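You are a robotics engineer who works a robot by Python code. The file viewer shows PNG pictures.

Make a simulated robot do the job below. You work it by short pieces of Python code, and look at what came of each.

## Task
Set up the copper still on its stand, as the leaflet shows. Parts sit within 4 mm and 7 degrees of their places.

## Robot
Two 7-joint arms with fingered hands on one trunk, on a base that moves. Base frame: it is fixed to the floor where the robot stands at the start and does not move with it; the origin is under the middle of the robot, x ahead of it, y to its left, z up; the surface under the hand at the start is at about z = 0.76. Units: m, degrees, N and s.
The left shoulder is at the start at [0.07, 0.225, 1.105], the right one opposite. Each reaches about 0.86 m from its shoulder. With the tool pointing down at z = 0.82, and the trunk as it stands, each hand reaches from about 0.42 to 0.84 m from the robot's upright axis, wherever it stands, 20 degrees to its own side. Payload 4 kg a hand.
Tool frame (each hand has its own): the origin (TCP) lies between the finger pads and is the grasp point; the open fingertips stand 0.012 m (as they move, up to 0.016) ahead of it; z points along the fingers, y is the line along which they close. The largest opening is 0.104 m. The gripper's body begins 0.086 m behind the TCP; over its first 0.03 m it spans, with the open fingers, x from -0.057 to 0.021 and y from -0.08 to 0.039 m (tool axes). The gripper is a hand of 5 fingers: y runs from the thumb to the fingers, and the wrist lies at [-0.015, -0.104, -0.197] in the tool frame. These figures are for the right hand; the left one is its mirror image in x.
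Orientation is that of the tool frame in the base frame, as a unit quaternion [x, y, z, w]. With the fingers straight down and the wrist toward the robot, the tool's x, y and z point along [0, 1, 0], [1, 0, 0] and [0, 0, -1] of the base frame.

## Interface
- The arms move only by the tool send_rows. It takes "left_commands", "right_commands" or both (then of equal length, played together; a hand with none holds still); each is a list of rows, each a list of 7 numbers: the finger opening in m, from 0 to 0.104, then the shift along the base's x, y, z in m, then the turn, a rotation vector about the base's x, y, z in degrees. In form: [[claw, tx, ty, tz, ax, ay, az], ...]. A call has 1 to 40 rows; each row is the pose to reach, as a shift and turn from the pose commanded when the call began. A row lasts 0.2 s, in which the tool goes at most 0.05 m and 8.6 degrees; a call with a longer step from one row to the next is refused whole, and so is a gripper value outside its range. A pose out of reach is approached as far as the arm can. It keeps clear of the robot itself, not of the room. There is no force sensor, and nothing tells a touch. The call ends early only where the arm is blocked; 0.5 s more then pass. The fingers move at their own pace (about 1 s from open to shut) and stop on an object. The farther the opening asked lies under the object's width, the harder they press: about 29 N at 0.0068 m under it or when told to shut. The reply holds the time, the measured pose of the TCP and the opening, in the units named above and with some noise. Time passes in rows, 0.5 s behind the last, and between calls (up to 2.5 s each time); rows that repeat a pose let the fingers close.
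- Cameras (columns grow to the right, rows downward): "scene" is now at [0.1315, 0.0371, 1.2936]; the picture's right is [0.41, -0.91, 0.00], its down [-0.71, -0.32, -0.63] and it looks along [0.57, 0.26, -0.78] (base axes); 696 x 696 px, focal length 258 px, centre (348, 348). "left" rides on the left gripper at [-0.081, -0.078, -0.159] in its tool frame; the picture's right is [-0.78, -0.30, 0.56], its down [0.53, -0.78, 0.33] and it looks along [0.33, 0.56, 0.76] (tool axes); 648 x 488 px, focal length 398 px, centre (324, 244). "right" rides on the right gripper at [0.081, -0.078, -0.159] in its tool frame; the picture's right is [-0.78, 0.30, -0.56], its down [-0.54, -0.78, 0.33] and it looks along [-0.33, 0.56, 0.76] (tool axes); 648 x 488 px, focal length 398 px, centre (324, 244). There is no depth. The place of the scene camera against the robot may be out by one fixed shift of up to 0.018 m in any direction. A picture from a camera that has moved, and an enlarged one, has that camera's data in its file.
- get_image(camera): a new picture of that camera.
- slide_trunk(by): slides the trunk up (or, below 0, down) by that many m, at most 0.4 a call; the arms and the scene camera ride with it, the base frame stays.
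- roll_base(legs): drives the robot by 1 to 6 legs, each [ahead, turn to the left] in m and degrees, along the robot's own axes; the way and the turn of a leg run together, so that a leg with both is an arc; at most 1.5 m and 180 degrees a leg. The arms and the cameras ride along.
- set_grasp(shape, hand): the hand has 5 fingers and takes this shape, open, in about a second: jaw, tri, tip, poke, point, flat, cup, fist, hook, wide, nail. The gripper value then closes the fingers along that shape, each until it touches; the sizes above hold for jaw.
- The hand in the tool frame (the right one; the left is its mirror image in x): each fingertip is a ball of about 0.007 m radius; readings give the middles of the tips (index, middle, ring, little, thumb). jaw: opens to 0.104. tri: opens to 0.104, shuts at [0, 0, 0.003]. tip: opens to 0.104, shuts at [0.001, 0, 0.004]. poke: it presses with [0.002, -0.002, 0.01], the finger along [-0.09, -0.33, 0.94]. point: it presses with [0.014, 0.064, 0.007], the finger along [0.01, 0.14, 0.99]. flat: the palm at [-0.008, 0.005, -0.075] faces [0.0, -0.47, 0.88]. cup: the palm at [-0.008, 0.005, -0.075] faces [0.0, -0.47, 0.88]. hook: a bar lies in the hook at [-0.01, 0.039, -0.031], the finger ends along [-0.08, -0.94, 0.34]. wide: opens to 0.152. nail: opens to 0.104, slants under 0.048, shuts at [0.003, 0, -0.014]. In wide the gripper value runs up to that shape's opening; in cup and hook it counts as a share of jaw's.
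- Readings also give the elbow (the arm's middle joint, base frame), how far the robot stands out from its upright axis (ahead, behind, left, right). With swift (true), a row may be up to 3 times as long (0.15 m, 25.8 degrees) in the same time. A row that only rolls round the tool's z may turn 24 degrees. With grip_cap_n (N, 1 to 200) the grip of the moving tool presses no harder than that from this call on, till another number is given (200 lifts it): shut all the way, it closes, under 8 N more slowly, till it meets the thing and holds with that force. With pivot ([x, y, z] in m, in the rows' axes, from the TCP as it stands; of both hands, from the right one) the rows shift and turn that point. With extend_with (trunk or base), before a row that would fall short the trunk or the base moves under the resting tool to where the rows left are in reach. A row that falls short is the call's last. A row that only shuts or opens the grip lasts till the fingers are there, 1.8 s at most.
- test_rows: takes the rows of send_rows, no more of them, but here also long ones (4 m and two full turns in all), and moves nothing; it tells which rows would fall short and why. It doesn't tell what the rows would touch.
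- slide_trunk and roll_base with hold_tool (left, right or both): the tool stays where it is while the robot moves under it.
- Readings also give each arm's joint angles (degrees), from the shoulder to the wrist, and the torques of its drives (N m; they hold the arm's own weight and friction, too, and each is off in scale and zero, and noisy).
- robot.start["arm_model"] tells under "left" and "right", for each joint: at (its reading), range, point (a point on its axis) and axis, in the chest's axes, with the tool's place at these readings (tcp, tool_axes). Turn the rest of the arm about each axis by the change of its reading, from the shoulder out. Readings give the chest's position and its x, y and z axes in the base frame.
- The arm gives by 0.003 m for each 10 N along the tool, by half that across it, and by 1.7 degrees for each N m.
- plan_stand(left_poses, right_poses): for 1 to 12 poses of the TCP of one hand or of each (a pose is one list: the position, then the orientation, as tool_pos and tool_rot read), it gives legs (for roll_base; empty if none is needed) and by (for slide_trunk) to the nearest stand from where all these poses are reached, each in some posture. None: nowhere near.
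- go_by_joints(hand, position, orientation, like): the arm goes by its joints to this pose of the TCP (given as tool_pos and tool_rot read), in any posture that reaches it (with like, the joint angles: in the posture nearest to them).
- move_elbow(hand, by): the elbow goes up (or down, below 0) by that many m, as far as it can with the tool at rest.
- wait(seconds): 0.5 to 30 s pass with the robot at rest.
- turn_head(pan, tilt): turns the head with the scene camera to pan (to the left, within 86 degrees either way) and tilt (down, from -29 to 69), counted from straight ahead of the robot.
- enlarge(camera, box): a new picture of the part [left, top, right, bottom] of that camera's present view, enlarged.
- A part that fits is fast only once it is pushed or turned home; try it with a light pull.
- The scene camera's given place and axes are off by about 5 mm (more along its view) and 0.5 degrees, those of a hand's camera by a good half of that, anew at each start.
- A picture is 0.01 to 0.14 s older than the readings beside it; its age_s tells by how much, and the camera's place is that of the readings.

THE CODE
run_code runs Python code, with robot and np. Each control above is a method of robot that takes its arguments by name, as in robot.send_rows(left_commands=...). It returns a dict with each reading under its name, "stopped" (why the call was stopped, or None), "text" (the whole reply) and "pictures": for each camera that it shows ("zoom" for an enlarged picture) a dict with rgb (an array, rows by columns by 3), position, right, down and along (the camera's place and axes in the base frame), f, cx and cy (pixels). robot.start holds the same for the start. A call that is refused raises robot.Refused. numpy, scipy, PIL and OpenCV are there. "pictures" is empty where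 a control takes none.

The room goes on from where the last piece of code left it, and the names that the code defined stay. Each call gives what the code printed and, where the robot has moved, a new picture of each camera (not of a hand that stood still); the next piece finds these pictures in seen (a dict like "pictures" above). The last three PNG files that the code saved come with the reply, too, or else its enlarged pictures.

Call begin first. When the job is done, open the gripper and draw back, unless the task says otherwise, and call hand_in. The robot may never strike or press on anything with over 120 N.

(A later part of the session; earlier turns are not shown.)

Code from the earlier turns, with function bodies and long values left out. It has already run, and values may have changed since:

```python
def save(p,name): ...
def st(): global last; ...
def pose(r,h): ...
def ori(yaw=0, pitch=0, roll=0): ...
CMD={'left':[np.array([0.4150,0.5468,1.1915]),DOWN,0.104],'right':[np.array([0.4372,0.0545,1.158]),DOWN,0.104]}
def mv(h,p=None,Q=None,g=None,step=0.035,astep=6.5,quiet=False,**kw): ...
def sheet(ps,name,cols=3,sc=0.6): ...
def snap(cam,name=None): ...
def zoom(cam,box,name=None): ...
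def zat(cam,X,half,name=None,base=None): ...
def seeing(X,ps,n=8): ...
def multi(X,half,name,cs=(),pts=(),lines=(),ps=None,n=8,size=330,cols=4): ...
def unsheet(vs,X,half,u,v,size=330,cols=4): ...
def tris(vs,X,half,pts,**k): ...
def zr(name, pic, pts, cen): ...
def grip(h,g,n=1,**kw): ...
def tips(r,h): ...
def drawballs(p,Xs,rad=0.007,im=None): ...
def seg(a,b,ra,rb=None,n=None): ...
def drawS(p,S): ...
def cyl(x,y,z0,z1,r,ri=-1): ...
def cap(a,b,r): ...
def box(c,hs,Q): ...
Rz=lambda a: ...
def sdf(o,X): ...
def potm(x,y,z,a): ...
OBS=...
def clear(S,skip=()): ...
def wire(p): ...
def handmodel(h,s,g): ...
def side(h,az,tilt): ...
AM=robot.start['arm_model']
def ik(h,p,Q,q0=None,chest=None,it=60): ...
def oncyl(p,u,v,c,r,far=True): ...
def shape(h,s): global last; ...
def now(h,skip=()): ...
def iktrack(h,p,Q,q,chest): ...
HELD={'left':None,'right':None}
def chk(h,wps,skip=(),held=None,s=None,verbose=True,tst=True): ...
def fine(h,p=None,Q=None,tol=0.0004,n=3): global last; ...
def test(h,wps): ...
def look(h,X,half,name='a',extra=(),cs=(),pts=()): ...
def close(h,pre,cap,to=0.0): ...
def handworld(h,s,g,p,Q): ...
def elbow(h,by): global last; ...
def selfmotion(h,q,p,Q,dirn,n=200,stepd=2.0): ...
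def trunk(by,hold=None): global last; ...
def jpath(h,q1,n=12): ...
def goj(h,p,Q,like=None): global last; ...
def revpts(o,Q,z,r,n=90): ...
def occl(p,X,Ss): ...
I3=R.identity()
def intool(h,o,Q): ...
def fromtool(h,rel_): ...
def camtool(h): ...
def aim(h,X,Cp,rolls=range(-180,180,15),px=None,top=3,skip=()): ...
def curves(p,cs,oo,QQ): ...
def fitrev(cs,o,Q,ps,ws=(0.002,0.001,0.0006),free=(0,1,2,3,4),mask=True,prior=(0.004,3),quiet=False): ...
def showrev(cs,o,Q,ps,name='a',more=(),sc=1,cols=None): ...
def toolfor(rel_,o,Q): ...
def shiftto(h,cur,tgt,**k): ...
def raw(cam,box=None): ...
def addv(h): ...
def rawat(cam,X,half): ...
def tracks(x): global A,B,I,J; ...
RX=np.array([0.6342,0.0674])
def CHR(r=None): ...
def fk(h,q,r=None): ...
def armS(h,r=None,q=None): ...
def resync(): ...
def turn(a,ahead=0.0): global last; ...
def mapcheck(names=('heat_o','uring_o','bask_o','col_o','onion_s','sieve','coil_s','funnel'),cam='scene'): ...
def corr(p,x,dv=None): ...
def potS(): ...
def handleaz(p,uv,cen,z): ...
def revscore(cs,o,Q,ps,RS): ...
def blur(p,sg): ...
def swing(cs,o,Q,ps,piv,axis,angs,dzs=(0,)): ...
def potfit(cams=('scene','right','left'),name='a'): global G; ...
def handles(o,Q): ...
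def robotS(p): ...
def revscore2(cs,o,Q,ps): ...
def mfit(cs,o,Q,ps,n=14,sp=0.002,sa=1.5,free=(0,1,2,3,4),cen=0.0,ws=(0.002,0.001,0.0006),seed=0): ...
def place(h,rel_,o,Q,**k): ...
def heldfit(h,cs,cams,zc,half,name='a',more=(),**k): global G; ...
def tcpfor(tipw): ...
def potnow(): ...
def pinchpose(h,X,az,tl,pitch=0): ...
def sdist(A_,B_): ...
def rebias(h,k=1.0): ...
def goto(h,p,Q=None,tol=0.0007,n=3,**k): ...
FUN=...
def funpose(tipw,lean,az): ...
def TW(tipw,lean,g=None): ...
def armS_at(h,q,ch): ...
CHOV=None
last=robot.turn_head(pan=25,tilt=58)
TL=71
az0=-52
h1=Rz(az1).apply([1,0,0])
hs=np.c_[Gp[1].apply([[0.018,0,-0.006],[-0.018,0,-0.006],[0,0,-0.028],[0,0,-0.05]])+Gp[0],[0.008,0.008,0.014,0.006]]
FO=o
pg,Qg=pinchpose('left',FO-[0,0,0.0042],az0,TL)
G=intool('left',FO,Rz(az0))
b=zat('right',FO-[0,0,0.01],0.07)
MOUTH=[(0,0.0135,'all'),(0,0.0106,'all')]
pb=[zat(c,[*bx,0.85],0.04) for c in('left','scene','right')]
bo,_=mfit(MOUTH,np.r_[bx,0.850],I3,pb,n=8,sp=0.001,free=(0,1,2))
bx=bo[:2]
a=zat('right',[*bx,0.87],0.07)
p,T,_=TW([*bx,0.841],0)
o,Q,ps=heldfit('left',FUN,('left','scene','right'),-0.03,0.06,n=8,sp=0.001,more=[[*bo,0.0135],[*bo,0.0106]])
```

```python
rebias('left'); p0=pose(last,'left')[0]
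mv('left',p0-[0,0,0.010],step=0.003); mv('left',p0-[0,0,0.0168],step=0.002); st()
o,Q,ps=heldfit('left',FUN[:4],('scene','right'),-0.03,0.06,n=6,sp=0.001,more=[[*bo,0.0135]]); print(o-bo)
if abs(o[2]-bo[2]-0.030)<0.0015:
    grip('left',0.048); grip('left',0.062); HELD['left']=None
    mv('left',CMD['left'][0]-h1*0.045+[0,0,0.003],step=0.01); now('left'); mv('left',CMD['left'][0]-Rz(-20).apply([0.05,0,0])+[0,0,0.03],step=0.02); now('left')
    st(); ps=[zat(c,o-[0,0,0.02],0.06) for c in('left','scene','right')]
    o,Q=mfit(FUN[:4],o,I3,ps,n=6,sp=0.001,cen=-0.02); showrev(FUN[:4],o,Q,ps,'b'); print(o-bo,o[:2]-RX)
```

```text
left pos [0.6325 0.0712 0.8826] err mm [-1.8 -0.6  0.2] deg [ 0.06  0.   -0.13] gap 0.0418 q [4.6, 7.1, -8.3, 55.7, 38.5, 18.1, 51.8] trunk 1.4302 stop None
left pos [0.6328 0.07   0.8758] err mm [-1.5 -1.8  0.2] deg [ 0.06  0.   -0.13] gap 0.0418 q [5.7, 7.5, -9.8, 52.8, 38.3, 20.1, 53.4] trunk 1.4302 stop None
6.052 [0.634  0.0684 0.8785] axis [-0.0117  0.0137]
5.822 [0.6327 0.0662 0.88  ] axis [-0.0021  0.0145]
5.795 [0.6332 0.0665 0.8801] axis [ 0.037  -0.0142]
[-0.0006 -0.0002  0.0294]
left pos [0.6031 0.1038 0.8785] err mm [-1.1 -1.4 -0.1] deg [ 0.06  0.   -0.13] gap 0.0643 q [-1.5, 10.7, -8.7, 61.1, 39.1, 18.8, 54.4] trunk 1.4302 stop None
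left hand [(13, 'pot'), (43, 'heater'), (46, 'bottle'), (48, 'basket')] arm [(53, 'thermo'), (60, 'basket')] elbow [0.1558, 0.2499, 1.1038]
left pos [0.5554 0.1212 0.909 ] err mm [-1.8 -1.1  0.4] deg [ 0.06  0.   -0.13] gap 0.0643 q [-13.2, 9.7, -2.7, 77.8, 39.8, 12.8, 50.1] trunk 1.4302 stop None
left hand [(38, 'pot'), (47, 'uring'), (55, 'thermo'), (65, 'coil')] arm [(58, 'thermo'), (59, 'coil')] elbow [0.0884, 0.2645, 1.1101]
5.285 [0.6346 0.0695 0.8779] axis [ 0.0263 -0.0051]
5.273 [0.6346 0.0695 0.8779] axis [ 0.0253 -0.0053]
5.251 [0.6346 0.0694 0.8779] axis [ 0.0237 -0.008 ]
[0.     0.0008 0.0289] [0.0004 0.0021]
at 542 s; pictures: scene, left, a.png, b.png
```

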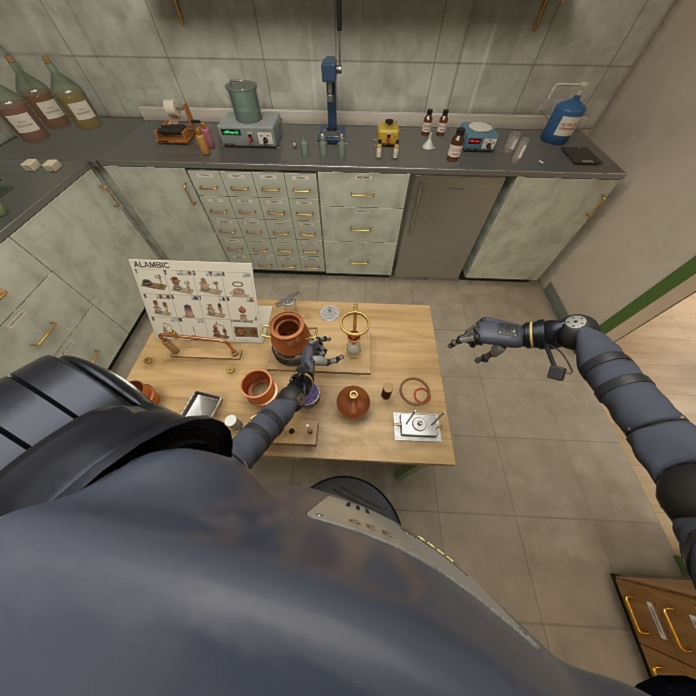

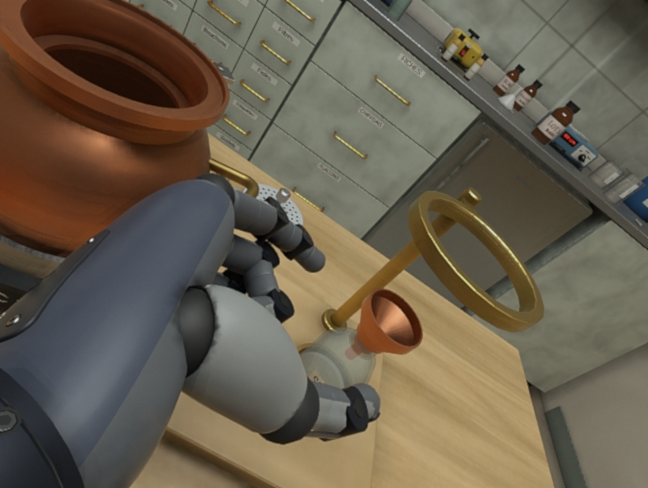

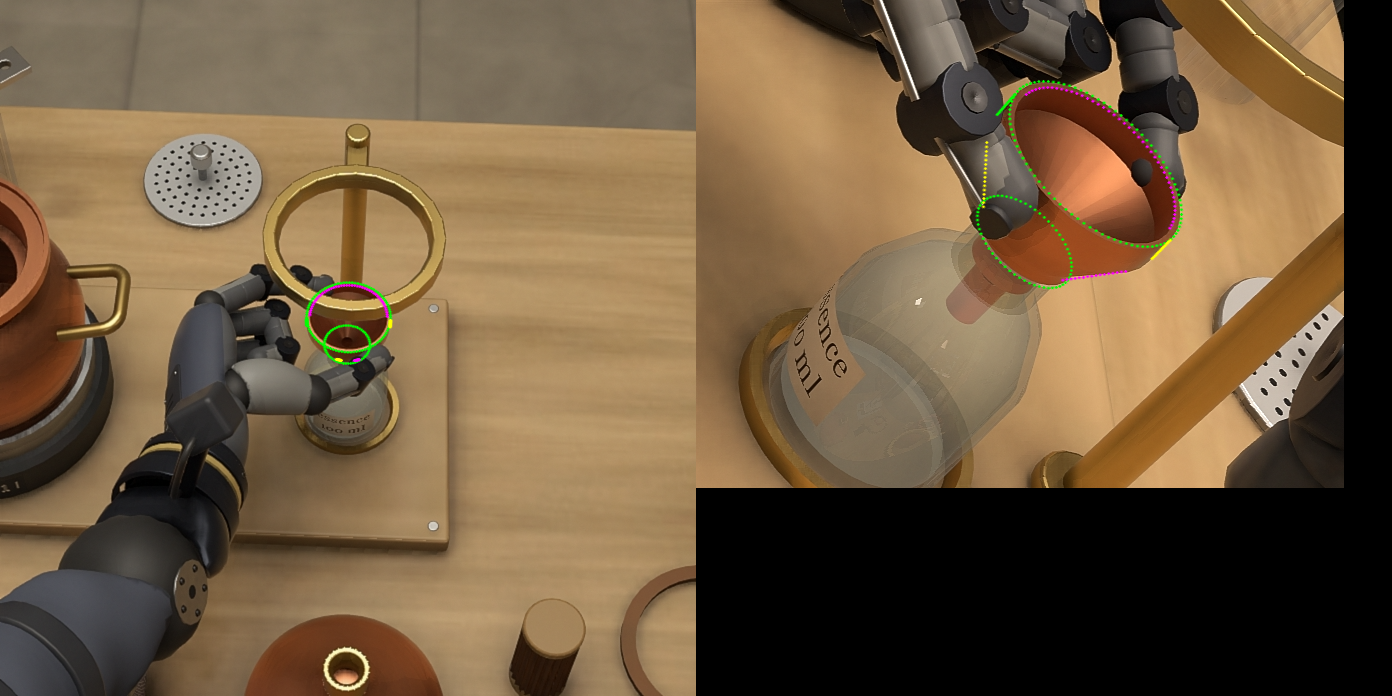

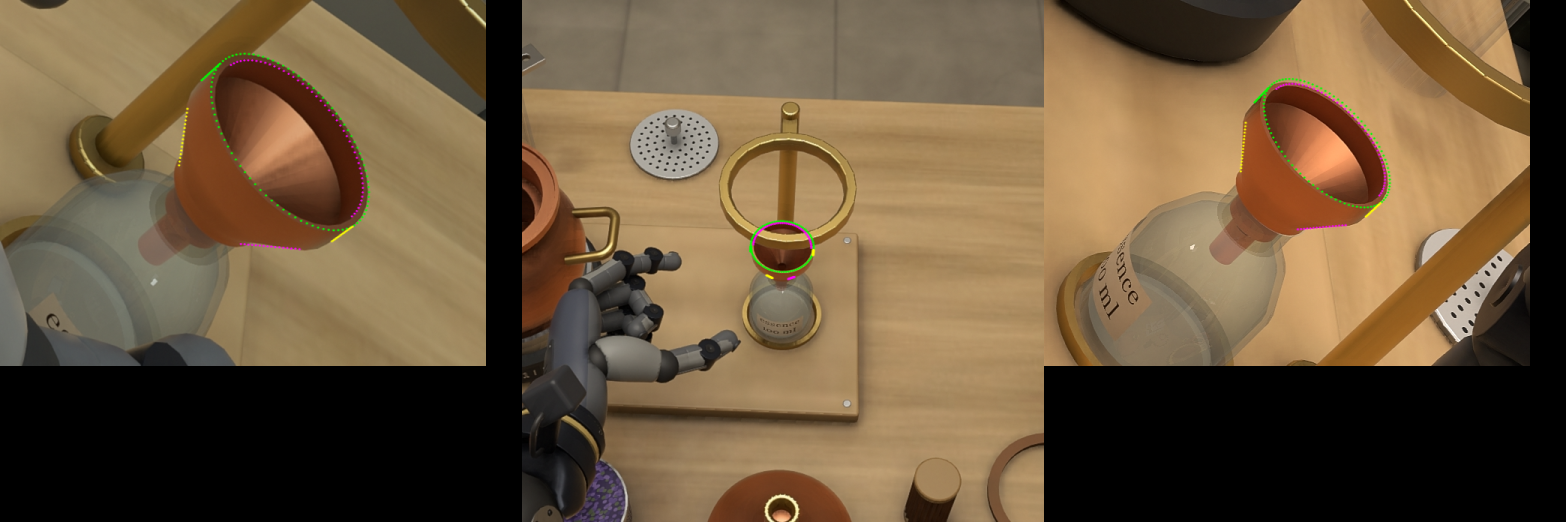

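```python
st()
print(OBS.keys())
p=snap('scene')
from PIL import Image
Image.fromarray(p['rgb']).save('s.png')
```

```text
dict_keys(['table', 'board', 'heater', 'sring', 'uring', 'post', 'leaflet', 'jar', 'white', 'brown', 'fixture', 'tray', 'holder', 'nuts', 'rack', 'onion', 'basket', 'col', 'coil', 'thermo', 'cup', 'sieve', 'pipe', 'prack', 'bottle', 'pot'])
at 542 s; pictures: scene, s.png
```

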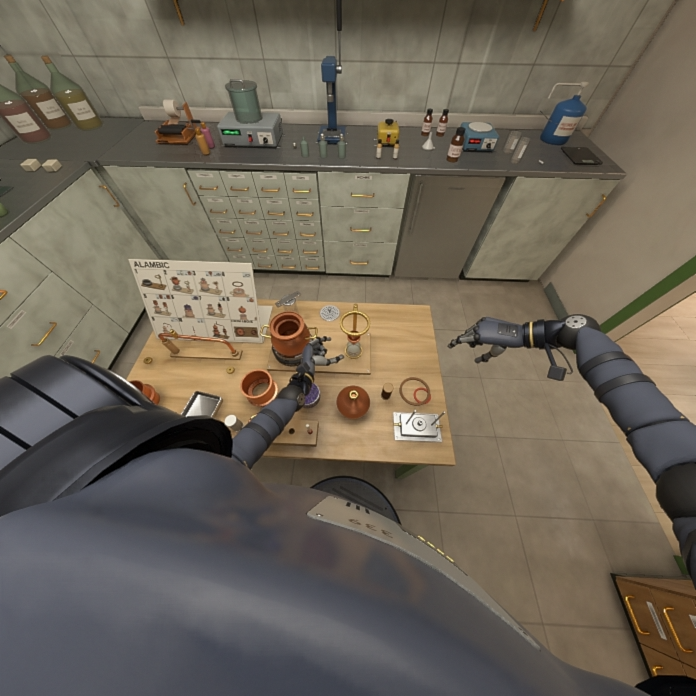

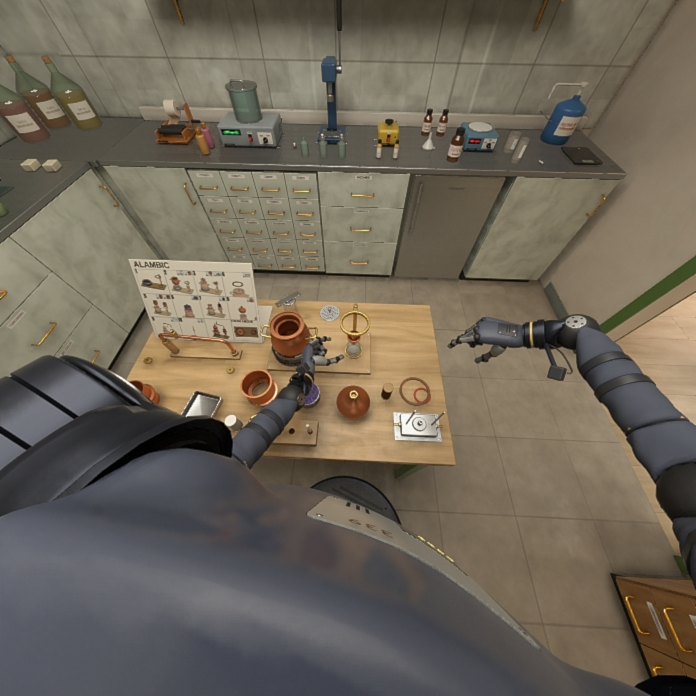

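```python
print({k:(v if k!='pictures' and k!='text' else None) for k,v in last.items()})
print(CMD)
for k,v in OBS.items(): print(k, str(v)[:200])
z=zoom('scene',[120,250,275,350],'leaf.png')
z=zoom('scene',[250,270,390,410],'stand.png')
```

```text
{'stopped': None, 'text': None, 'clock': 542.1, 'left_tool_pos': [0.5557, 0.1211, 0.9091], 'left_tool_rot': [0.335, 0.741, -0.233, 0.534], 'left_finger_gap': 0.0643, 'left_shape': 'tip', 'left_fingertips': [[-0.0001, 0.0379, 0.0036], [0.01, -0.0039, -0.0467], [0.0241, -0.0077, -0.0553], [0.0375, -0.0081, -0.0619], [-0.0002, -0.0401, 0.0032]], 'left_joint angles': [-13.2, 9.8, -2.8, 77.7, 39.8, 12.9, 50.2], 'left_joint torques': [3.75, 4.09, 1.58, 5.45, -0.17, 1.31, -0.03], 'left_elbow': [0.0884, 0.2645, 1.1101], 'right_tool_pos': [0.5289, -0.24, 1.0289], 'right_tool_rot': [0.103, 0.983, 0.154, 0.015], 'right_finger_gap': 0.0714, 'right_shape': 'tip', 'right_fingertips': [[0.0002, 0.0408, 0.0037], [-0.0088, -0.0039, -0.0474], [-0.025, -0.0067, -0.0546], [-0.0358, -0.0083, -0.0623], [-0.0002, -0.0426, 0.0035]], 'right_joint angles': [51.8, 26.7, -60.2, 56.5, 112.6, -67.4, -86.8], 'right_joint torques': [18.34, 1.43, 5.58, 2.18, 0.88, -0.05, 0.02], 'right_elbow': [0.2066, -0.428, 1.2517], 'trunk travel left (down, up)': [-0.925, 0.015], 'robot x, y, heading': [0.001, -0.0027, -15.2], 'stands out': [0.64, 0.27, 0.349, 0.435], 'chest position': [0.0009, 0.0, 1.4302], 'chest axes': [[0.964, -0.2658, -0.0001], [0.2658, 0.964, 0.0], [0.0001, 0.0, 1.0]], 'head pan, tilt': [25.1, 58.1], 'pictures': None}
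{'left': [array([0.5572, 0.1223, 0.9086]), Rotation.from_matrix(array([[-0.2063,  0.7433,  0.6364],
                            [ 0.246 ,  0.6689, -0.7015],
                            [-0.9471,  0.0118, -0.3208]])), np.float64(0.062)], 'right': [array([ 0.53, -0.24,  1.03]), Rotation.from_matrix(array([[-0.9781,  0.1977,  0.0642],
                            [ 0.2079,  0.9303,  0.3023],
                            [ 0.    ,  0.309 , -0.9511]])), np.float64(0.068)]}
table [('box', array([0.57 , 0.28 , 0.741]), array([0.345, 0.565, 0.02 ]), Rotation.from_matrix(array([[ 0.9918, -0.1279,  0.    ],
                            [ 0.1279,  0.9918,  0.    ],
                 
board [('box', array([0.62 , 0.19 , 0.768]), array([0.091, 0.189, 0.007]), Rotation.from_matrix(array([[ 0.9918, -0.1279,  0.    ],
                            [ 0.1279,  0.9918,  0.    ],
                 
heater [('cyl', np.float64(0.6056), np.float64(0.2904), 0.775, 0.808, 0.08, -1), ('cyl', np.float64(0.6056), np.float64(0.2904), 0.775, 0.818, 0.066, -1), ('cyl', np.float64(0.6056), np.float64(0.2904), 0.77
sring [('cyl', np.float64(0.6345), np.float64(0.0674), 0.775, 0.782, 0.033, 0.029)]
uring [('cyl', np.float64(0.6342), np.float64(0.0674), 0.9445, 0.9547, 0.0492, 0.0418), ('cap', array([0.68  , 0.0735, 0.95  ]), array([0.701 , 0.0765, 0.95  ]), 0.007)]
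post [('cap', array([0.701 , 0.0765, 0.77  ]), array([0.701 , 0.0765, 0.958 ]), 0.007), ('cyl', 0.701, 0.0765, 0.775, 0.783, 0.014, -1)]
leaflet [('box', array([0.662 , 0.646 , 0.8965]), array([0.1512, 0.215 , 0.003 ]), Rotation.from_matrix(array([[ 0.4895, -0.1262, -0.8628],
                            [ 0.0595,  0.992 , -0.1113],
           
jar [('cyl', 0.773, 0.35, 0.761, 0.86, 0.025, -1), ('cyl', 0.773, 0.35, 0.855, 0.87, 0.055, -1)]
white [('cyl', 0.2943, 0.3908, 0.761, 0.835, 0.019, -1)]
brown [('cyl', 0.4842, -0.069, 0.761, 0.832, 0.018, -1)]
fixture [('box', array([ 0.393, -0.183,  0.775]), array([0.046, 0.082, 0.025]), Rotation.from_matrix(array([[ 0.9918, -0.1279,  0.    ],
                            [ 0.1279,  0.9918,  0.    ],
              
tray [('box', array([0.327, 0.535, 0.771]), array([0.067, 0.052, 0.011]), Rotation.from_matrix(array([[ 0.9986,  0.0523,  0.    ],
                            [-0.0523,  0.9986, -0.    ],
                 
holder [('box', array([0.301, 0.232, 0.776]), array([0.036, 0.101, 0.016]), Rotation.from_matrix(array([[ 0.9918, -0.1279,  0.    ],
                            [ 0.1279,  0.9918,  0.    ],
                 
nuts [('cyl', 0.484, 0.5, 0.761, 0.773, 0.013, -1), ('cyl', 0.467, 0.813, 0.761, 0.773, 0.013, -1)]
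rack [('box', array([0.24 , 0.645, 0.768]), array([0.06 , 0.045, 0.008]), Rotation.from_matrix(array([[ 0.9918, -0.1279,  0.    ],
                            [ 0.1279,  0.9918,  0.    ],
                 
onion [('cyl', 0.4299, 0.0364, 0.761, 0.815, 0.057, -1), ('cyl', 0.4299, 0.0364, 0.815, 0.828, 0.042, -1), ('cyl', 0.4299, 0.0364, 0.828, 0.838, 0.022, -1), ('cyl', 0.4299, 0.0364, 0.761, 0.8605, 0.012, -1)
basket [('cyl', 0.4325, 0.1927, 0.761, 0.8, 0.041, -1), ('cyl', 0.4325, 0.1927, 0.761, 0.826, 0.007, -1)]
col [('cyl', 0.4199, 0.3525, 0.761, 0.846, 0.05, 0.045), ('cyl', 0.4199, 0.3525, 0.761, 0.781, 0.053, -1)]
coil [('cyl', 0.2932, 0.2907, 0.792, 0.873, 0.0335, -1), ('cyl', 0.2932, 0.2907, 0.87, 0.905, 0.0117, -1)]
thermo [('cyl', 0.311, 0.1517, 0.792, 0.868, 0.0047, -1), ('cyl', 0.311, 0.1517, 0.792, 0.807, 0.0075, -1)]
cup [('cyl', 0.3211, 0.7262, 0.761, 0.8516, 0.041, -1), ('cyl', 0.3211, 0.7262, 0.805, 0.811, 0.047, -1)]
sieve [('cyl', 0.8118, 0.1977, 0.761, 0.765, 0.0413, -1), ('cyl', 0.8118, 0.1977, 0.761, 0.794, 0.007, -1)]
pipe [('cap', array([0.5185, 0.7285, 0.84  ]), array([0.5185, 0.7285, 0.875 ]), 0.006), ('cap', array([0.5185, 0.7285, 0.88  ]), array([0.5474, 0.5041, 0.845 ]), 0.006), ('cap', array([0.5474, 0.5041, 0.78
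prack [('cyl', 0.5185, 0.7285, 0.761, 0.846, 0.013, -1), ('cyl', 0.5474, 0.5041, 0.761, 0.786, 0.013, -1), ('box', array([0.533, 0.616, 0.765]), array([0.02 , 0.135, 0.005]), Rotation.from_matrix(array([[ 0
bottle [('cyl', np.float64(0.6342997999330063), np.float64(0.06825804714747778), 0.775, 0.827, 0.0256, -1), ('cyl', np.float64(0.6342997999330063), np.float64(0.06825804714747778), 0.775, 0.851, 0.0136, -1)]
pot [('cyl', np.float64(0.6051151462717259), np.float64(0.2900632726134738), np.float64(0.8138758277122965), np.float64(0.8888758277122965), 0.071, -1), ('cyl', np.float64(0.6051151462717259), np.float64(
at 542 s; pictures: leaf.png.png, stand.png.png
```

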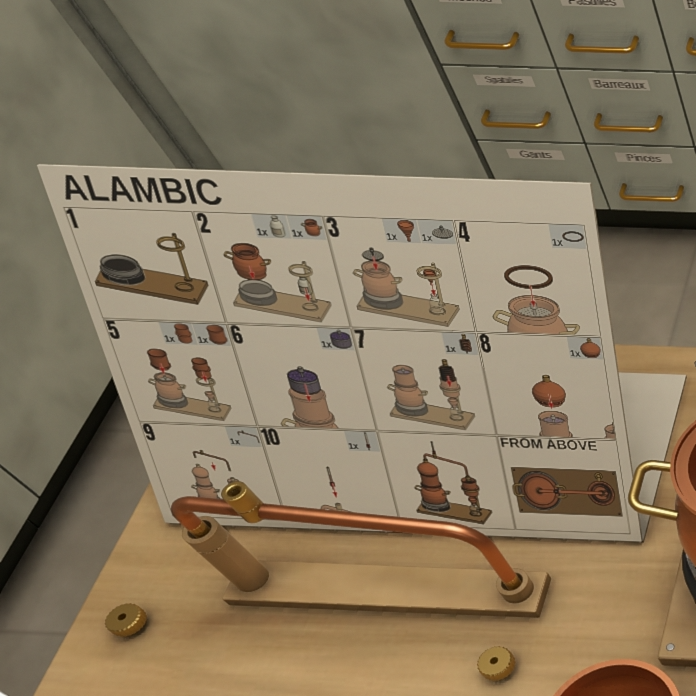

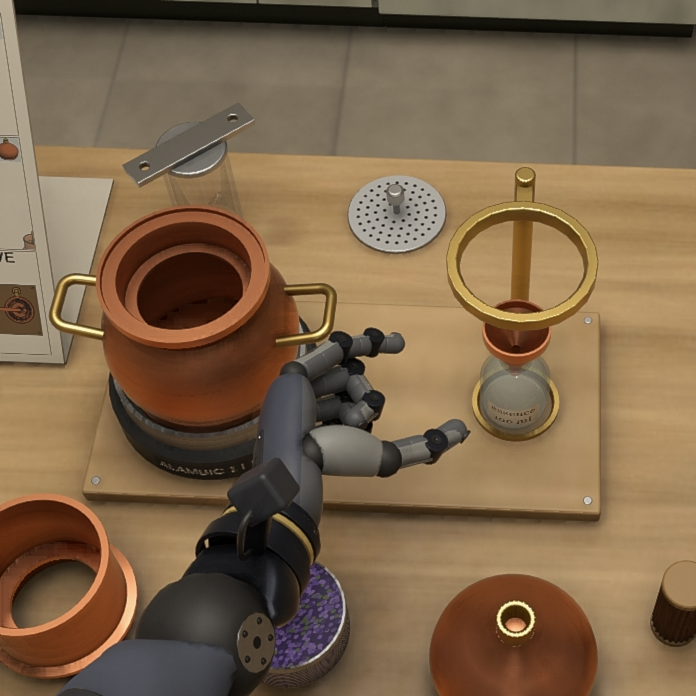

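```python
OBS['funnel']=[cyl(0.6346,0.069,0.85,0.879,0.024)]
print(OBS['pot'])
now('left')
p0,Q0,g0=CMD['left']
for d in [(0,0,0.12),(-0.02,-0.02,0.12),(-0.03,-0.01,0.12)]:
    print(d); chk('left',[(p0+np.array(d)*[1,1,0.2],Q0,g0),(p0+np.array(d),Q0,g0)])
```

```text
[('cyl', np.float64(0.6051151462717259), np.float64(0.2900632726134738), np.float64(0.8138758277122965), np.float64(0.8888758277122965), 0.071, -1), ('cyl', np.float64(0.6051151462717259), np.float64(0.2900632726134738), np.float64(0.8888758277122965), np.float64(0.9018758277122965), 0.06, 0.04), ('cyl', np.float64(0.6051151462717259), np.float64(0.2900632726134738), np.float64(0.8988758277122965), np.float64(0.9188758277122965), 0.048, 0.044), ('cyl', np.float64(0.6051151462717259), np.float64(0.2900632726134738), np.float64(0.9188758277122965), np.float64(0.9258758277122965), 0.056, 0.044), ('cap', array([0.5754, 0.38  , 0.8859]), array([0.6111, 0.3846, 0.8859]), 0.004), ('cap', array([0.5756, 0.3468, 0.8859]), array([0.5718, 0.3765, 0.8859]), 0.004), ('cap', array([0.6193, 0.3524, 0.8859]), array([0.6154, 0.3821, 0.8859]), 0.004), ('cap', array([0.5992, 0.1955, 0.8859]), array([0.6349, 0.2001, 0.8859]), 0.004), ('cap', array([0.591 , 0.2277, 0.8859]), array([0.5948, 0.198 , 0.8859]), 0.004), ('cap', array([0.6346, 0.2334, 0.8859]), array([0.6384, 0.2036, 0.8859]), 0.004)]
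left hand [(38, 'pot'), (47, 'uring'), (55, 'thermo'), (65, 'coil')] arm [(57, 'thermo'), (58, 'coil')] elbow [0.0884, 0.2645, 1.1101]
(0, 0, 0.12)
[0.557 0.122 0.933] hand [(36, 'uring'), (43, 'pot'), (66, 'thermo')] arm [(66, 'coil')] held [] ik 0.0 [-15   7   1  84  40   8  47]
[0.557 0.122 1.029] hand [(34, 'uring'), (57, 'pot'), (90, 'coil')] arm [(87, 'coil')] held [] ik 0.0 [-18  -4  14 106  34 -14  43]
every row is in reach
(-0.02, -0.02, 0.12)
[0.537 0.102 0.933] hand [(33, 'uring'), (55, 'pot'), (60, 'thermo')] arm [(62, 'thermo')] held [] ik 0.0 [-18   4   1  86  39   8  45]
[0.537 0.102 1.029] hand [(32, 'uring'), (82, 'pot'), (86, 'thermo')] arm [(88, 'thermo')] held [] ik 0.0 [-21  -8  12 108  33 -13  40]
every row is in reach
(-0.03, -0.01, 0.12)
[0.527 0.112 0.933] hand [(45, 'uring'), (54, 'pot'), (60, 'thermo')] arm [(62, 'thermo')] held [] ik 0.0 [-19   5   1  88  39   9  46]
[0.527 0.112 1.029] hand [(46, 'uring'), (84, 'pot'), (87, 'thermo')] arm [(89, 'thermo')] held [] ik 0.0 [-23  -6  12 109  34 -12  41]
every row is in reach
at 542 s; pictures: scene
```

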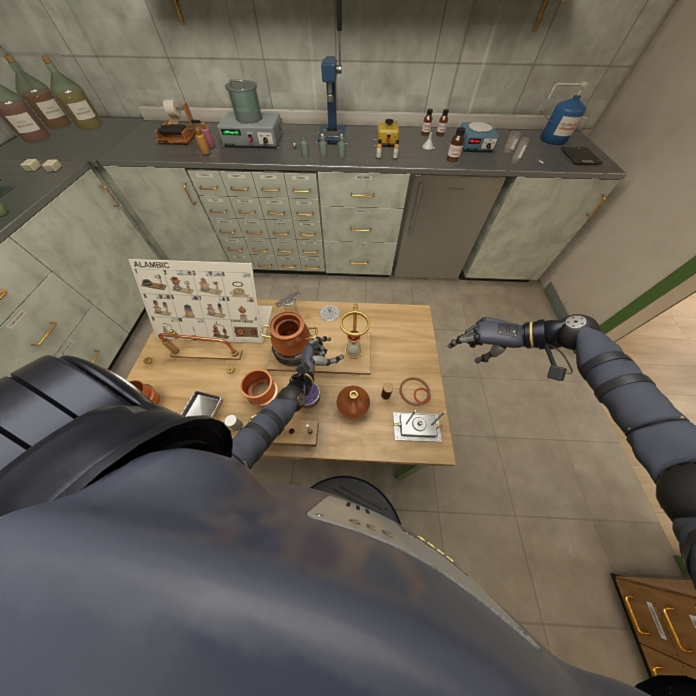

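```python
mv('left',p0+np.array([-0.03,-0.01,0.025]),Q0,quiet=True)
mv('left',p0+np.array([-0.03,-0.01,0.16]),Q0)
import dis
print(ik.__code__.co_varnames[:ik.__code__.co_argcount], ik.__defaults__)
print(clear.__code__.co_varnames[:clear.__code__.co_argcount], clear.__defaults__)
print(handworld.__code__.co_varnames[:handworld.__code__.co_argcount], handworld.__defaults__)
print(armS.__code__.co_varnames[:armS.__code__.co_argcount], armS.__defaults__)
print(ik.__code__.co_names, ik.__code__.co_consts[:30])
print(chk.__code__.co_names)
```

```text
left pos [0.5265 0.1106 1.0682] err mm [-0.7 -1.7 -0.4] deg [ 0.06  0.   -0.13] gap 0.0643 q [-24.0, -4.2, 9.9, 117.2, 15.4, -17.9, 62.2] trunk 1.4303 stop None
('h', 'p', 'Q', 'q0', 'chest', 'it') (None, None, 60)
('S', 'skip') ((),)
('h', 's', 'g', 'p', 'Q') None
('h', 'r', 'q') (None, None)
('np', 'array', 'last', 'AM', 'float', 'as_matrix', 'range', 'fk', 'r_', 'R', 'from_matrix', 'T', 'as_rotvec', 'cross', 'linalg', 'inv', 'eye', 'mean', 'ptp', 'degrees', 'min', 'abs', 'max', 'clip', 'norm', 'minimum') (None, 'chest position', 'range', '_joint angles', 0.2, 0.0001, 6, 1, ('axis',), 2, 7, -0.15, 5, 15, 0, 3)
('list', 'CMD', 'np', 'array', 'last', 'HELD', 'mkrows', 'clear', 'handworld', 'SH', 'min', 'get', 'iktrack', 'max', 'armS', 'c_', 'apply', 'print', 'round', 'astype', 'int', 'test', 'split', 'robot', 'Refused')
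at 545 s; pictures: scene, left
```

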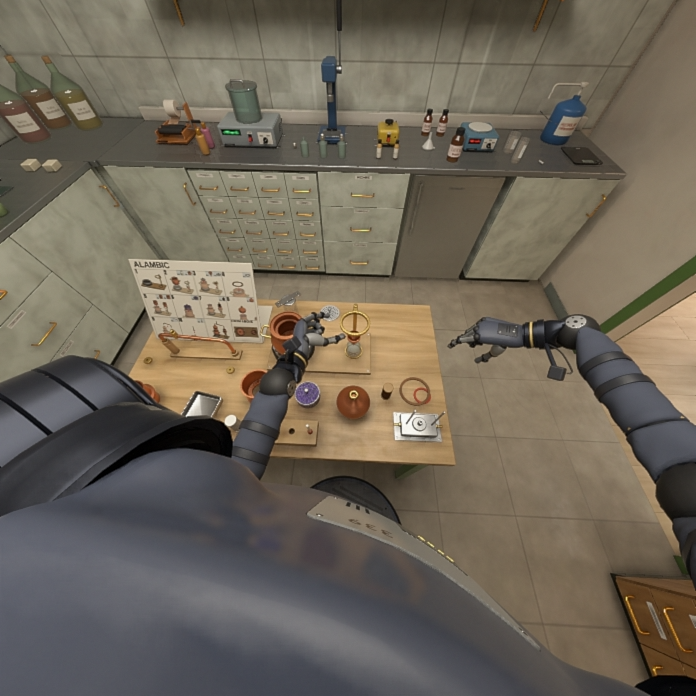

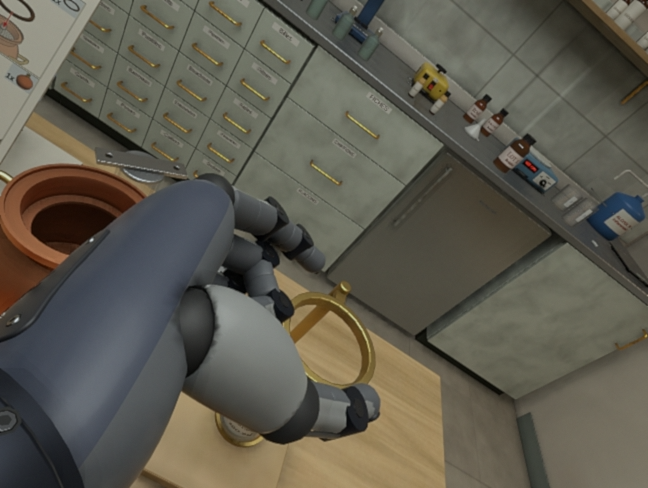

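```python
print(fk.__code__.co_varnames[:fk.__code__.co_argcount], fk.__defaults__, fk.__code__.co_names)
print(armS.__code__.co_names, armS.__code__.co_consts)
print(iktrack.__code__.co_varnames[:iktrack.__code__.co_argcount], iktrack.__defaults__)
dis.dis(ik) if False else None
import io,contextlib
b=io.StringIO()
with contextlib.redirect_stdout(b): dis.dis(ik)
print(b.getvalue()[:3500])
print(AM['left'] if isinstance(AM,dict) else AM)
```

```text
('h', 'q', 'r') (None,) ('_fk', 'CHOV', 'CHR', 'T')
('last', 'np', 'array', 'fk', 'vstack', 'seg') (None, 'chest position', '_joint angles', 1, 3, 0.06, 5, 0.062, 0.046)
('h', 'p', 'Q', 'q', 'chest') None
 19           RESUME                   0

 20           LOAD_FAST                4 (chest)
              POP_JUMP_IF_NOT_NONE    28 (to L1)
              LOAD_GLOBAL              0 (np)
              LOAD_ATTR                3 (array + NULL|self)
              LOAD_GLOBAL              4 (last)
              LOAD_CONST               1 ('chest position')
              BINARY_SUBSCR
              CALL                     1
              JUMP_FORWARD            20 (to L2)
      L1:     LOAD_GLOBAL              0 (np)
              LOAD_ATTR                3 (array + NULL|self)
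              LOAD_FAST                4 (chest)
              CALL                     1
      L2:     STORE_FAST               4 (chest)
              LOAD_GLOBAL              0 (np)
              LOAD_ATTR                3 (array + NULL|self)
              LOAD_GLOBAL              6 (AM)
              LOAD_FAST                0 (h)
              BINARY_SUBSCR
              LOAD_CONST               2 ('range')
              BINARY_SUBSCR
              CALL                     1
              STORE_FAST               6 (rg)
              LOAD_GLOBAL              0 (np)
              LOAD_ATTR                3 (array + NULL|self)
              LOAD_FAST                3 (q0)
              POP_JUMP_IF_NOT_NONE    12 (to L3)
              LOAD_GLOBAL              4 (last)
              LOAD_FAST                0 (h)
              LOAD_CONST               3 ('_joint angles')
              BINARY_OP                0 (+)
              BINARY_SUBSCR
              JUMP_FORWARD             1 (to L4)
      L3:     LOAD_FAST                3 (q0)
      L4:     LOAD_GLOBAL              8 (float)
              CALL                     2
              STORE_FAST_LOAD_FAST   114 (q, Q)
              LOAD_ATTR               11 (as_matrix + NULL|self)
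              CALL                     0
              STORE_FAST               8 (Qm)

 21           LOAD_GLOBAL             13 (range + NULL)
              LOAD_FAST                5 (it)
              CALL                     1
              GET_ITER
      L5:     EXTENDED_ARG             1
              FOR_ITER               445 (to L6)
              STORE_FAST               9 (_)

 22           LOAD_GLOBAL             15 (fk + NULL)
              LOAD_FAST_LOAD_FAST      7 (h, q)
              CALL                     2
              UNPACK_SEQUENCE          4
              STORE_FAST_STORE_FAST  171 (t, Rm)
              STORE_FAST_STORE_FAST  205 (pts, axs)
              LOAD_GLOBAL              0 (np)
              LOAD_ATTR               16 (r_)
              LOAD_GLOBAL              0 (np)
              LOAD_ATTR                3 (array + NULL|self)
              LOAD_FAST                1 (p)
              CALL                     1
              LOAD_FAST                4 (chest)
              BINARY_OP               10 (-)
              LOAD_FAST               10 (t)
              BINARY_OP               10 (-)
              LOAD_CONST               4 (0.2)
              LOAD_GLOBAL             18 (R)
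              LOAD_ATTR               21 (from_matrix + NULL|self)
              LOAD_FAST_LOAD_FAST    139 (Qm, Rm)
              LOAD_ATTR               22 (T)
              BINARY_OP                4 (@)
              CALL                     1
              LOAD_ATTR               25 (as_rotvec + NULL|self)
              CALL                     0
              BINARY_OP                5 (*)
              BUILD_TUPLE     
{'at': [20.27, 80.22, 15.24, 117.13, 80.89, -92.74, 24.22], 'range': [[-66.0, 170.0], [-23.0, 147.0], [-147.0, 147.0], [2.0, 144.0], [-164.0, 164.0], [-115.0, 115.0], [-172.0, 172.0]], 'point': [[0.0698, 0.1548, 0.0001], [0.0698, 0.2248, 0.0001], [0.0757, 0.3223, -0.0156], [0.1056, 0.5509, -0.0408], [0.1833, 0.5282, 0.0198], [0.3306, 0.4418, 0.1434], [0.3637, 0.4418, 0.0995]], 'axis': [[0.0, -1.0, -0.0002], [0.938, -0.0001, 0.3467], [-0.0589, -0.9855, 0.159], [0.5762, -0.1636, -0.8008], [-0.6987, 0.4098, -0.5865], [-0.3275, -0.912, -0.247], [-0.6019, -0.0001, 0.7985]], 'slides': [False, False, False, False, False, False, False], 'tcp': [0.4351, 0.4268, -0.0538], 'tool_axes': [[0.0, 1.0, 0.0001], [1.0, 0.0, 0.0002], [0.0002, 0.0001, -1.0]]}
at 545 s; pictures: none, as the robot has not moved
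```

```python
print(CHOV, CHR)
b=io.StringIO()
with contextlib.redirect_stdout(b): dis.dis(fk)
print(b.getvalue()[:2500])
```

```text
None <function CHR at 0x7f93d69c0540>
  6           RESUME                   0

  7           LOAD_GLOBAL              1 (_fk + NULL)
              LOAD_FAST_LOAD_FAST      1 (h, q)
              CALL                     2
              UNPACK_SEQUENCE          4
              STORE_FAST_STORE_FAST   52 (t, Rm)
              STORE_FAST_STORE_FAST   86 (pts, axs)
              LOAD_GLOBAL              2 (CHOV)
              POP_JUMP_IF_NOT_NONE    11 (to L1)
              LOAD_GLOBAL              5 (CHR + NULL)
              LOAD_FAST                2 (r)
              CALL                     1
              JUMP_FORWARD             5 (to L2)
      L1:     LOAD_GLOBAL              2 (CHOV)
      L2:     STORE_FAST_LOAD_FAST   119 (M, M)
              LOAD_FAST                3 (t)
              BINARY_OP                4 (@)
              LOAD_FAST_LOAD_FAST    116 (M, Rm)
              BINARY_OP                4 (@)
              LOAD_FAST_LOAD_FAST     87 (pts, M)
              LOAD_ATTR                6 (T)
              BINARY_OP                4 (@)
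              LOAD_FAST_LOAD_FAST    103 (axs, M)
              LOAD_ATTR                6 (T)
              BINARY_OP                4 (@)
              BUILD_TUPLE              4
              RETURN_VALUE
at 545 s; pictures: none, as the robot has not moved
```

```python
def evalpose(h,s,g,p,Q,q0,cz,head=None,skip=(),cxy=(0.001,0.0)):
    global CHOV
    CHOV=None if head is None else Rz(head).as_matrix()
    try:
        ch=[cxy[0],cxy[1],cz]
        q,err,el,mg=ik(h,p,Q,q0,ch)
        r=dict(last); r['chest position']=ch
        ca=clear(armS(h,r,q),skip); chd=clear(handworld(h,s,g,p,Q),skip)
    finally:
        CHOV=None
    return q,err,mg,chd,ca,el
SV=np.array([0.8117,0.1977,0.7865]); SVP=np.array([0.6051,0.2901,0.9034+0.0265])
q,err,mg,chd,ca,el=evalpose('left','tip',0.04,SV,side('left',0,30),[20,40,0,60,60,-40,20],1.2,skip=['sieve','table'])
print(q,err,mg,chd,ca,el)
for cz in [1.15,1.25,1.35]:
  for az in [-40,-20,0,20,40]:
    for tl in [10,25,40]:
        Q=side('left',az,tl)
        q,err,mg,chd,ca,el=evalpose('left','tip',0.04,SV,Q,[30,60,0,60,60,-40,20],cz,skip=['sieve'])
        if err<0.002: print(cz,az,tl,np.round(q),round(mg),chd[:2],ca[:2],np.round(el,2))
```

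```text
[ 54.2971   3.5452   5.3266  25.4552 -48.6808 -65.8791 124.5775] 8.256312931518289e-05 23.455194130471128 [(-38, 'post'), (-38, 'uring'), (36, 'funnel'), (40, 'board'), (57, 'jar'), (58, 'heater'), (62, 'pot'), (63, 'bottle'), (103, 'sring'), (207, 'leaflet'), (209, 'onion'), (230, 'brown'), (236, 'basket'), (276, 'col'), (305, 'prack'), (316, 'fixture'), (321, 'pipe'), (339, 'holder'), (349, 'thermo'), (355, 'nuts'), (378, 'coil'), (420, 'tray'), (438, 'white'), (568, 'rack'), (593, 'cup')] [(-44, 'uring'), (-36, 'post'), (34, 'funnel'), (64, 'bottle'), (67, 'pot'), (116, 'onion'), (117, 'thermo'), (126, 'sring'), (129, 'board'), (131, 'heater'), (134, 'basket'), (143, 'coil'), (176, 'col'), (176, 'holder'), (180, 'jar'), (185, 'brown'), (235, 'fixture'), (251, 'white'), (289, 'leaflet'), (346, 'pipe'), (351, 'tray'), (364, 'prack'), (366, 'nuts'), (472, 'rack'), (509, 'cup')] [0.403  0.1455 1.0243]
1.15 -40 10 [ 53.  20. -25.  45.  -0. -72.  75.] 43 [(15, 'table'), (17, 'uring')] [(7, 'uring'), (21, 'pot')] [0.41 0.23 0.98]
1.15 -40 25 [ 42.  23. -15.  60.  -0. -64.  80.] 46 [(16, 'table'), (22, 'jar')] [(-9, 'pot'), (16, 'coil')] [0.37 0.26 0.93]
1.15 -40 40 [ 32.  21.  -5.  67.  -1. -50.  82.] 44 [(-14, 'pot'), (16, 'table')] [(-30, 'coil'), (-27, 'pot')] [0.33 0.26 0.9 ]
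1.15 -20 10 [ 62.  12. -21.  27. -13. -76.  93.] 25 [(-2, 'post'), (2, 'uring')] [(-12, 'uring'), (-2, 'post')] [0.43 0.18 1.01]
1.15 -20 25 [ 46.  14.  -9.  52. -20. -72.  96.] 37 [(-14, 'uring'), (4, 'post')] [(-22, 'uring'), (6, 'post')] [0.38 0.2  0.94]
1.15 -20 40 [ 36.  11.  -0.  63. -27. -60. 102.] 34 [(-12, 'uring'), (8, 'pot')] [(-11, 'uring'), (0, 'thermo')] [0.34 0.2  0.9 ]
1.15 0 25 [ 56.   6.  -4.  32. -35. -77. 116.] 29 [(-33, 'post'), (-31, 'uring')] [(-39, 'uring'), (-31, 'post')] [0.41 0.16 0.99]
1.15 0 40 [ 44.   3.   4.  49. -47. -69. 122.] 26 [(-31, 'uring'), (-23, 'post')] [(-33, 'uring'), (-21, 'post')] [0.37 0.15 0.93]
1.25 -40 10 [ 59.  12. -23.  12.  -9. -47.  81.] 10 [(15, 'table'), (17, 'uring')] [(11, 'uring'), (23, 'post')] [0.42 0.18 1.1 ]
1.25 -40 25 [ 42.  17. -12.  40.  -9. -45.  83.] 38 [(16, 'table'), (22, 'jar')] [(16, 'pot'), (22, 'uring')] [0.37 0.23 1.03]
1.25 -40 40 [ 33.  15.  -0.  47. -10. -32.  83.] 38 [(-14, 'pot'), (16, 'table')] [(-21, 'pot'), (46, 'uring')] [0.34 0.23 1.  ]
1.25 -20 25 [ 49.  10.  -8.  27. -29. -53. 108.] 25 [(-14, 'uring'), (4, 'post')] [(-20, 'uring'), (6, 'post')] [0.39 0.18 1.05]
1.25 -20 40 [ 38.   6.   7.  42. -42. -42. 113.] 29 [(-12, 'uring'), (8, 'pot')] [(-11, 'uring'), (17, 'pot')] [0.35 0.18 1.  ]
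1.25 0 40 [ 54.   4.   4.  12. -61. -52. 148.] 10 [(-31, 'uring'), (-23, 'post')] [(-44, 'uring'), (-19, 'post')] [0.4  0.15 1.07]
at 545 s; pictures: none, as the robot has not moved
```

```python
res=[]
for head in [-15,-25]:
 for cz in [1.15,1.2,1.25,1.3]:
  for az in [-110,-90,-75,-60,-45]:
    for tl in [-10,0,10,20]:
      for q0 in ([50,60,-40,50,60,-60,20],[50,20,-20,40,0,-50,70]):
        Q=side('left',az,tl)
        q,err,mg,chd,ca,el=evalpose('left','tip',0.04,SV,Q,q0,cz,head=head,skip=['sieve','table'])
        if err<0.002: res.append((min(chd[0][0],ca[0][0]),head,cz,az,tl,np.round(q),round(mg),chd[:2],ca[:2],np.round(el,2)))
res.sort(key=lambda r:-r[0])
for r_ in res[:25]: print(r_)
```

```text
(28, -15, 1.25, -60, 10, array([ 55.,  22., -49.,  27.,  25., -42.,  63.]), 25, [(28, 'jar'), (37, 'post')], [(35, 'pot'), (40, 'uring')], array([0.41, 0.24, 1.08]))
(28, -15, 1.25, -60, 10, array([ 52.,  18., -25.,  27.,   8., -43.,  55.]), 25, [(28, 'jar'), (37, 'post')], [(34, 'pot'), (38, 'uring')], array([0.4 , 0.22, 1.07]))
(28, -25, 1.25, -60, 10, array([ 43.,  41., -44.,  47.,  26., -48.,  71.]), 45, [(28, 'jar'), (37, 'post')], [(29, 'pot'), (44, 'uring')], array([0.41, 0.28, 1.07]))
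(28, -25, 1.3, -75, 10, array([ 44.,  36., -44.,  29.,  43., -30.,  40.]), 27, [(28, 'post'), (29, 'jar')], [(29, 'pot'), (67, 'uring')], array([0.42, 0.25, 1.11]))
(28, -25, 1.3, -60, 10, array([ 44.,  34., -44.,  32.,  25., -38.,  68.]), 30, [(28, 'jar'), (37, 'post')], [(40, 'pot'), (42, 'uring')], array([0.42, 0.24, 1.11]))
(28, -25, 1.3, -60, 10, array([ 40.,  28., -18.,  32.,  10., -40.,  58.]), 30, [(28, 'jar'), (37, 'post')], [(38, 'pot'), (39, 'uring')], array([0.41, 0.22, 1.09]))
(27, -25, 1.2, -60, 0, array([ 50.,  42., -49.,  51.,  26., -62.,  68.]), 49, [(30, 'uring'), (32, 'post')], [(27, 'uring'), (34, 'post')], array([0.43, 0.28, 1.05]))
(27, -25, 1.25, -110, 0, array([ 46.,  40., -39.,  34.,  68., -38., -18.]), 32, [(27, 'uring'), (35, 'post')], [(29, 'pot'), (83, 'jar')], array([0.43, 0.28, 1.08]))
(27, -25, 1.25, -110, 0, array([ 44.,  37., -25.,  34.,  57., -41., -21.]), 32, [(27, 'uring'), (35, 'post')], [(27, 'pot'), (83, 'jar')], array([0.42, 0.26, 1.07]))
(27, -25, 1.25, -60, 0, array([ 49.,  36., -49.,  40.,  24., -54.,  67.]), 38, [(30, 'uring'), (32, 'post')], [(27, 'uring'), (34, 'post')], array([0.43, 0.25, 1.08]))
(27, -25, 1.3, -75, 10, array([ 41.,  31., -20.,  29.,  29., -33.,  31.]), 27, [(28, 'post'), (29, 'jar')], [(27, 'pot'), (65, 'uring')], array([0.41, 0.24, 1.1 ]))
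(26, -15, 1.25, -75, 10, array([ 55.,  24., -47.,  25.,  41., -35.,  36.]), 23, [(28, 'post'), (29, 'jar')], [(26, 'pot'), (66, 'uring')], array([0.41, 0.25, 1.09]))
(26, -25, 1.3, -90, 10, array([ 48.,  32., -34.,  16.,  69., -28.,  -9.]), 14, [(27, 'jar'), (28, 'pot')], [(26, 'pot'), (82, 'jar')], array([0.43, 0.23, 1.12]))
(26, -25, 1.3, -90, 10, array([ 47.,  30., -19.,  16.,  56., -30., -11.]), 14, [(27, 'jar'), (28, 'pot')], [(26, 'pot'), (82, 'jar')], array([0.43, 0.23, 1.12]))
(25, -15, 1.2, -110, 0, array([ 59.,  28., -44.,  26.,  64., -42., -20.]), 24, [(27, 'uring'), (35, 'post')], [(25, 'pot'), (83, 'jar')], array([0.42, 0.27, 1.06]))
(25, -15, 1.25, -75, 10, array([ 52.,  21., -25.,  25.,  25., -38.,  29.]), 23, [(28, 'post'), (29, 'jar')], [(25, 'pot'), (64, 'uring')], array([0.4 , 0.24, 1.07]))
(25, -25, 1.3, -60, 0, array([ 52.,  27., -49.,  18.,  22., -41.,  64.]), 16, [(30, 'uring'), (32, 'post')], [(25, 'uring'), (34, 'post')], array([0.44, 0.19, 1.13]))
(24, -15, 1.15, -60, 0, array([ 62.,  27., -53.,  42.,  25., -65.,  61.]), 40, [(30, 'uring'), (32, 'post')], [(24, 'uring'), (27, 'pot')], array([0.42, 0.26, 1.02]))
(24, -15, 1.2, -60, 0, array([ 60.,  23., -53.,  31.,  23., -56.,  61.]), 29, [(30, 'uring'), (32, 'post')], [(24, 'uring'), (34, 'post')], array([0.42, 0.24, 1.06]))
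(24, -15, 1.25, -90, 10, array([ 60.,  21., -39.,  10.,  64., -32.,  -8.]), 8, [(27, 'jar'), (28, 'pot')], [(24, 'pot'), (82, 'jar')], array([0.42, 0.23, 1.11]))
(24, -15, 1.25, -90, 10, array([ 59.,  19., -21.,  10.,  47., -33., -10.]), 8, [(27, 'jar'), (28, 'pot')], [(24, 'pot'), (82, 'jar')], array([0.42, 0.23, 1.1 ]))
(24, -25, 1.25, -110, 10, array([ 54.,  34., -26.,  13.,  78., -43., -42.]), 11, [(24, 'jar'), (39, 'pot')], [(28, 'pot'), (66, 'jar')], array([0.45, 0.24, 1.1 ]))
(24, -25, 1.25, -110, 10, array([ 53.,  33., -15.,  13.,  68., -44., -42.]), 11, [(24, 'jar'), (39, 'pot')], [(28, 'pot'), (66, 'jar')], array([0.45, 0.24, 1.1 ]))
(24, -25, 1.25, -60, 10, array([ 37.,  32., -17.,  47.,  12., -51.,  58.]), 45, [(28, 'jar'), (37, 'post')], [(24, 'pot'), (39, 'uring')], array([0.4 , 0.25, 1.03]))
(24, -25, 1.3, -60, 0, array([ 50.,  24., -23.,  18.,   2., -42.,  58.]), 16, [(30, 'uring'), (32, 'post')], [(24, 'uring'), (34, 'post')], array([0.43, 0.19, 1.12]))
at 545 s; pictures: none, as the robot has not moved
```

```python
QS=side('left',-60,10)
chk('left',[([0.58,0.2,1.14],side('left',-55,45),0.05),([0.66,0.2,1.25],QS,0.05)])
chk('right',[([0.5,-0.3,1.22],ori(78,18),0.068)])
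```

```text
[0.58 0.2  1.14] hand [(129, 'uring'), (145, 'pot'), (181, 'post')] arm [(194, 'coil')] held [] ik 0.0 [ -7  19  18 125  20 -66  63]
[0.66 0.2  1.25] hand [(208, 'uring'), (222, 'pot'), (240, 'post')] arm [(183, 'coil')] held [] ik 0.0 [  40   34  -10  106   16 -109   55]
every row is in reach
[ 0.5  -0.3   1.22] hand [(164, 'fixture'), (252, 'brown'), (255, 'uring')] arm [(302, 'fixture')] held [] ik 0.0 [ 64  42 -55  77 118 -78 -68]
every row is in reach
at 545 s; pictures: scene
```

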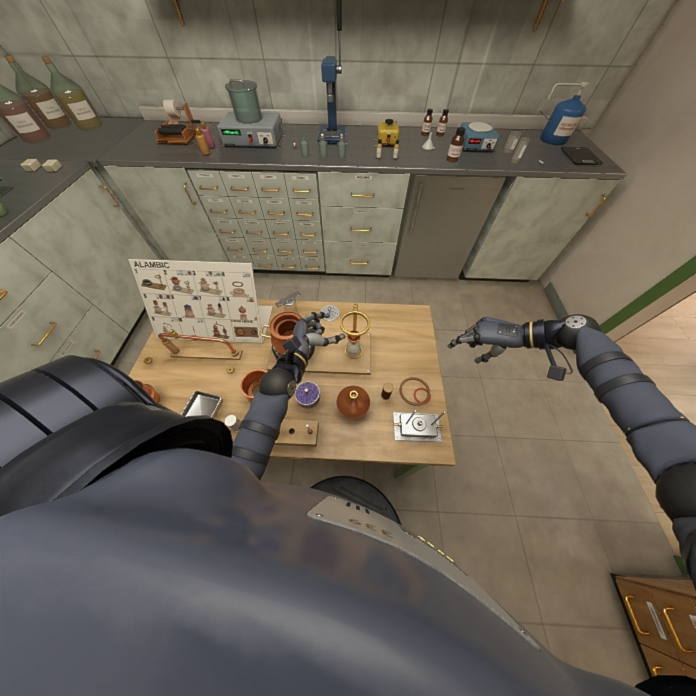

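```python
mv('right',[0.5,-0.3,1.22],ori(78,18))
mv('left',[0.58,0.2,1.16],side('left',-55,45),g=0.04)
P1=np.array([0.70,0.2,1.22])
q,err,el,mg=ik('left',P1,QS,[50,60,-40,80,50,-80,50]); print(q,err,el,mg)
print(jpath('left',q))
```

```text
right pos [ 0.4999 -0.2995  1.2226] err mm [-0.1  0.5  2.6] deg [-0.18  0.15  0.17] gap 0.0714 q [63.8, 42.4, -55.3, 76.9, 117.7, -78.0, -67.5] trunk 1.43 stop None
left pos [0.579  0.1991 1.1604] err mm [-1.  -0.9  0.4] deg [-0.24  0.08  0.23] gap 0.0401 q [-7.4, 27.7, 14.7, 127.5, 21.6, -67.6, 72.3] trunk 1.4297 stop None
[ 65.528   57.4927 -59.6787  96.1992  43.3049 -84.3201  81.4239] 2.1893287224387346e-05 [0.3719 0.41   1.3591] 30.6799081623536
((211, 'uring'), (204, 'coil'))
at 549 s; pictures: scene, right, left
```

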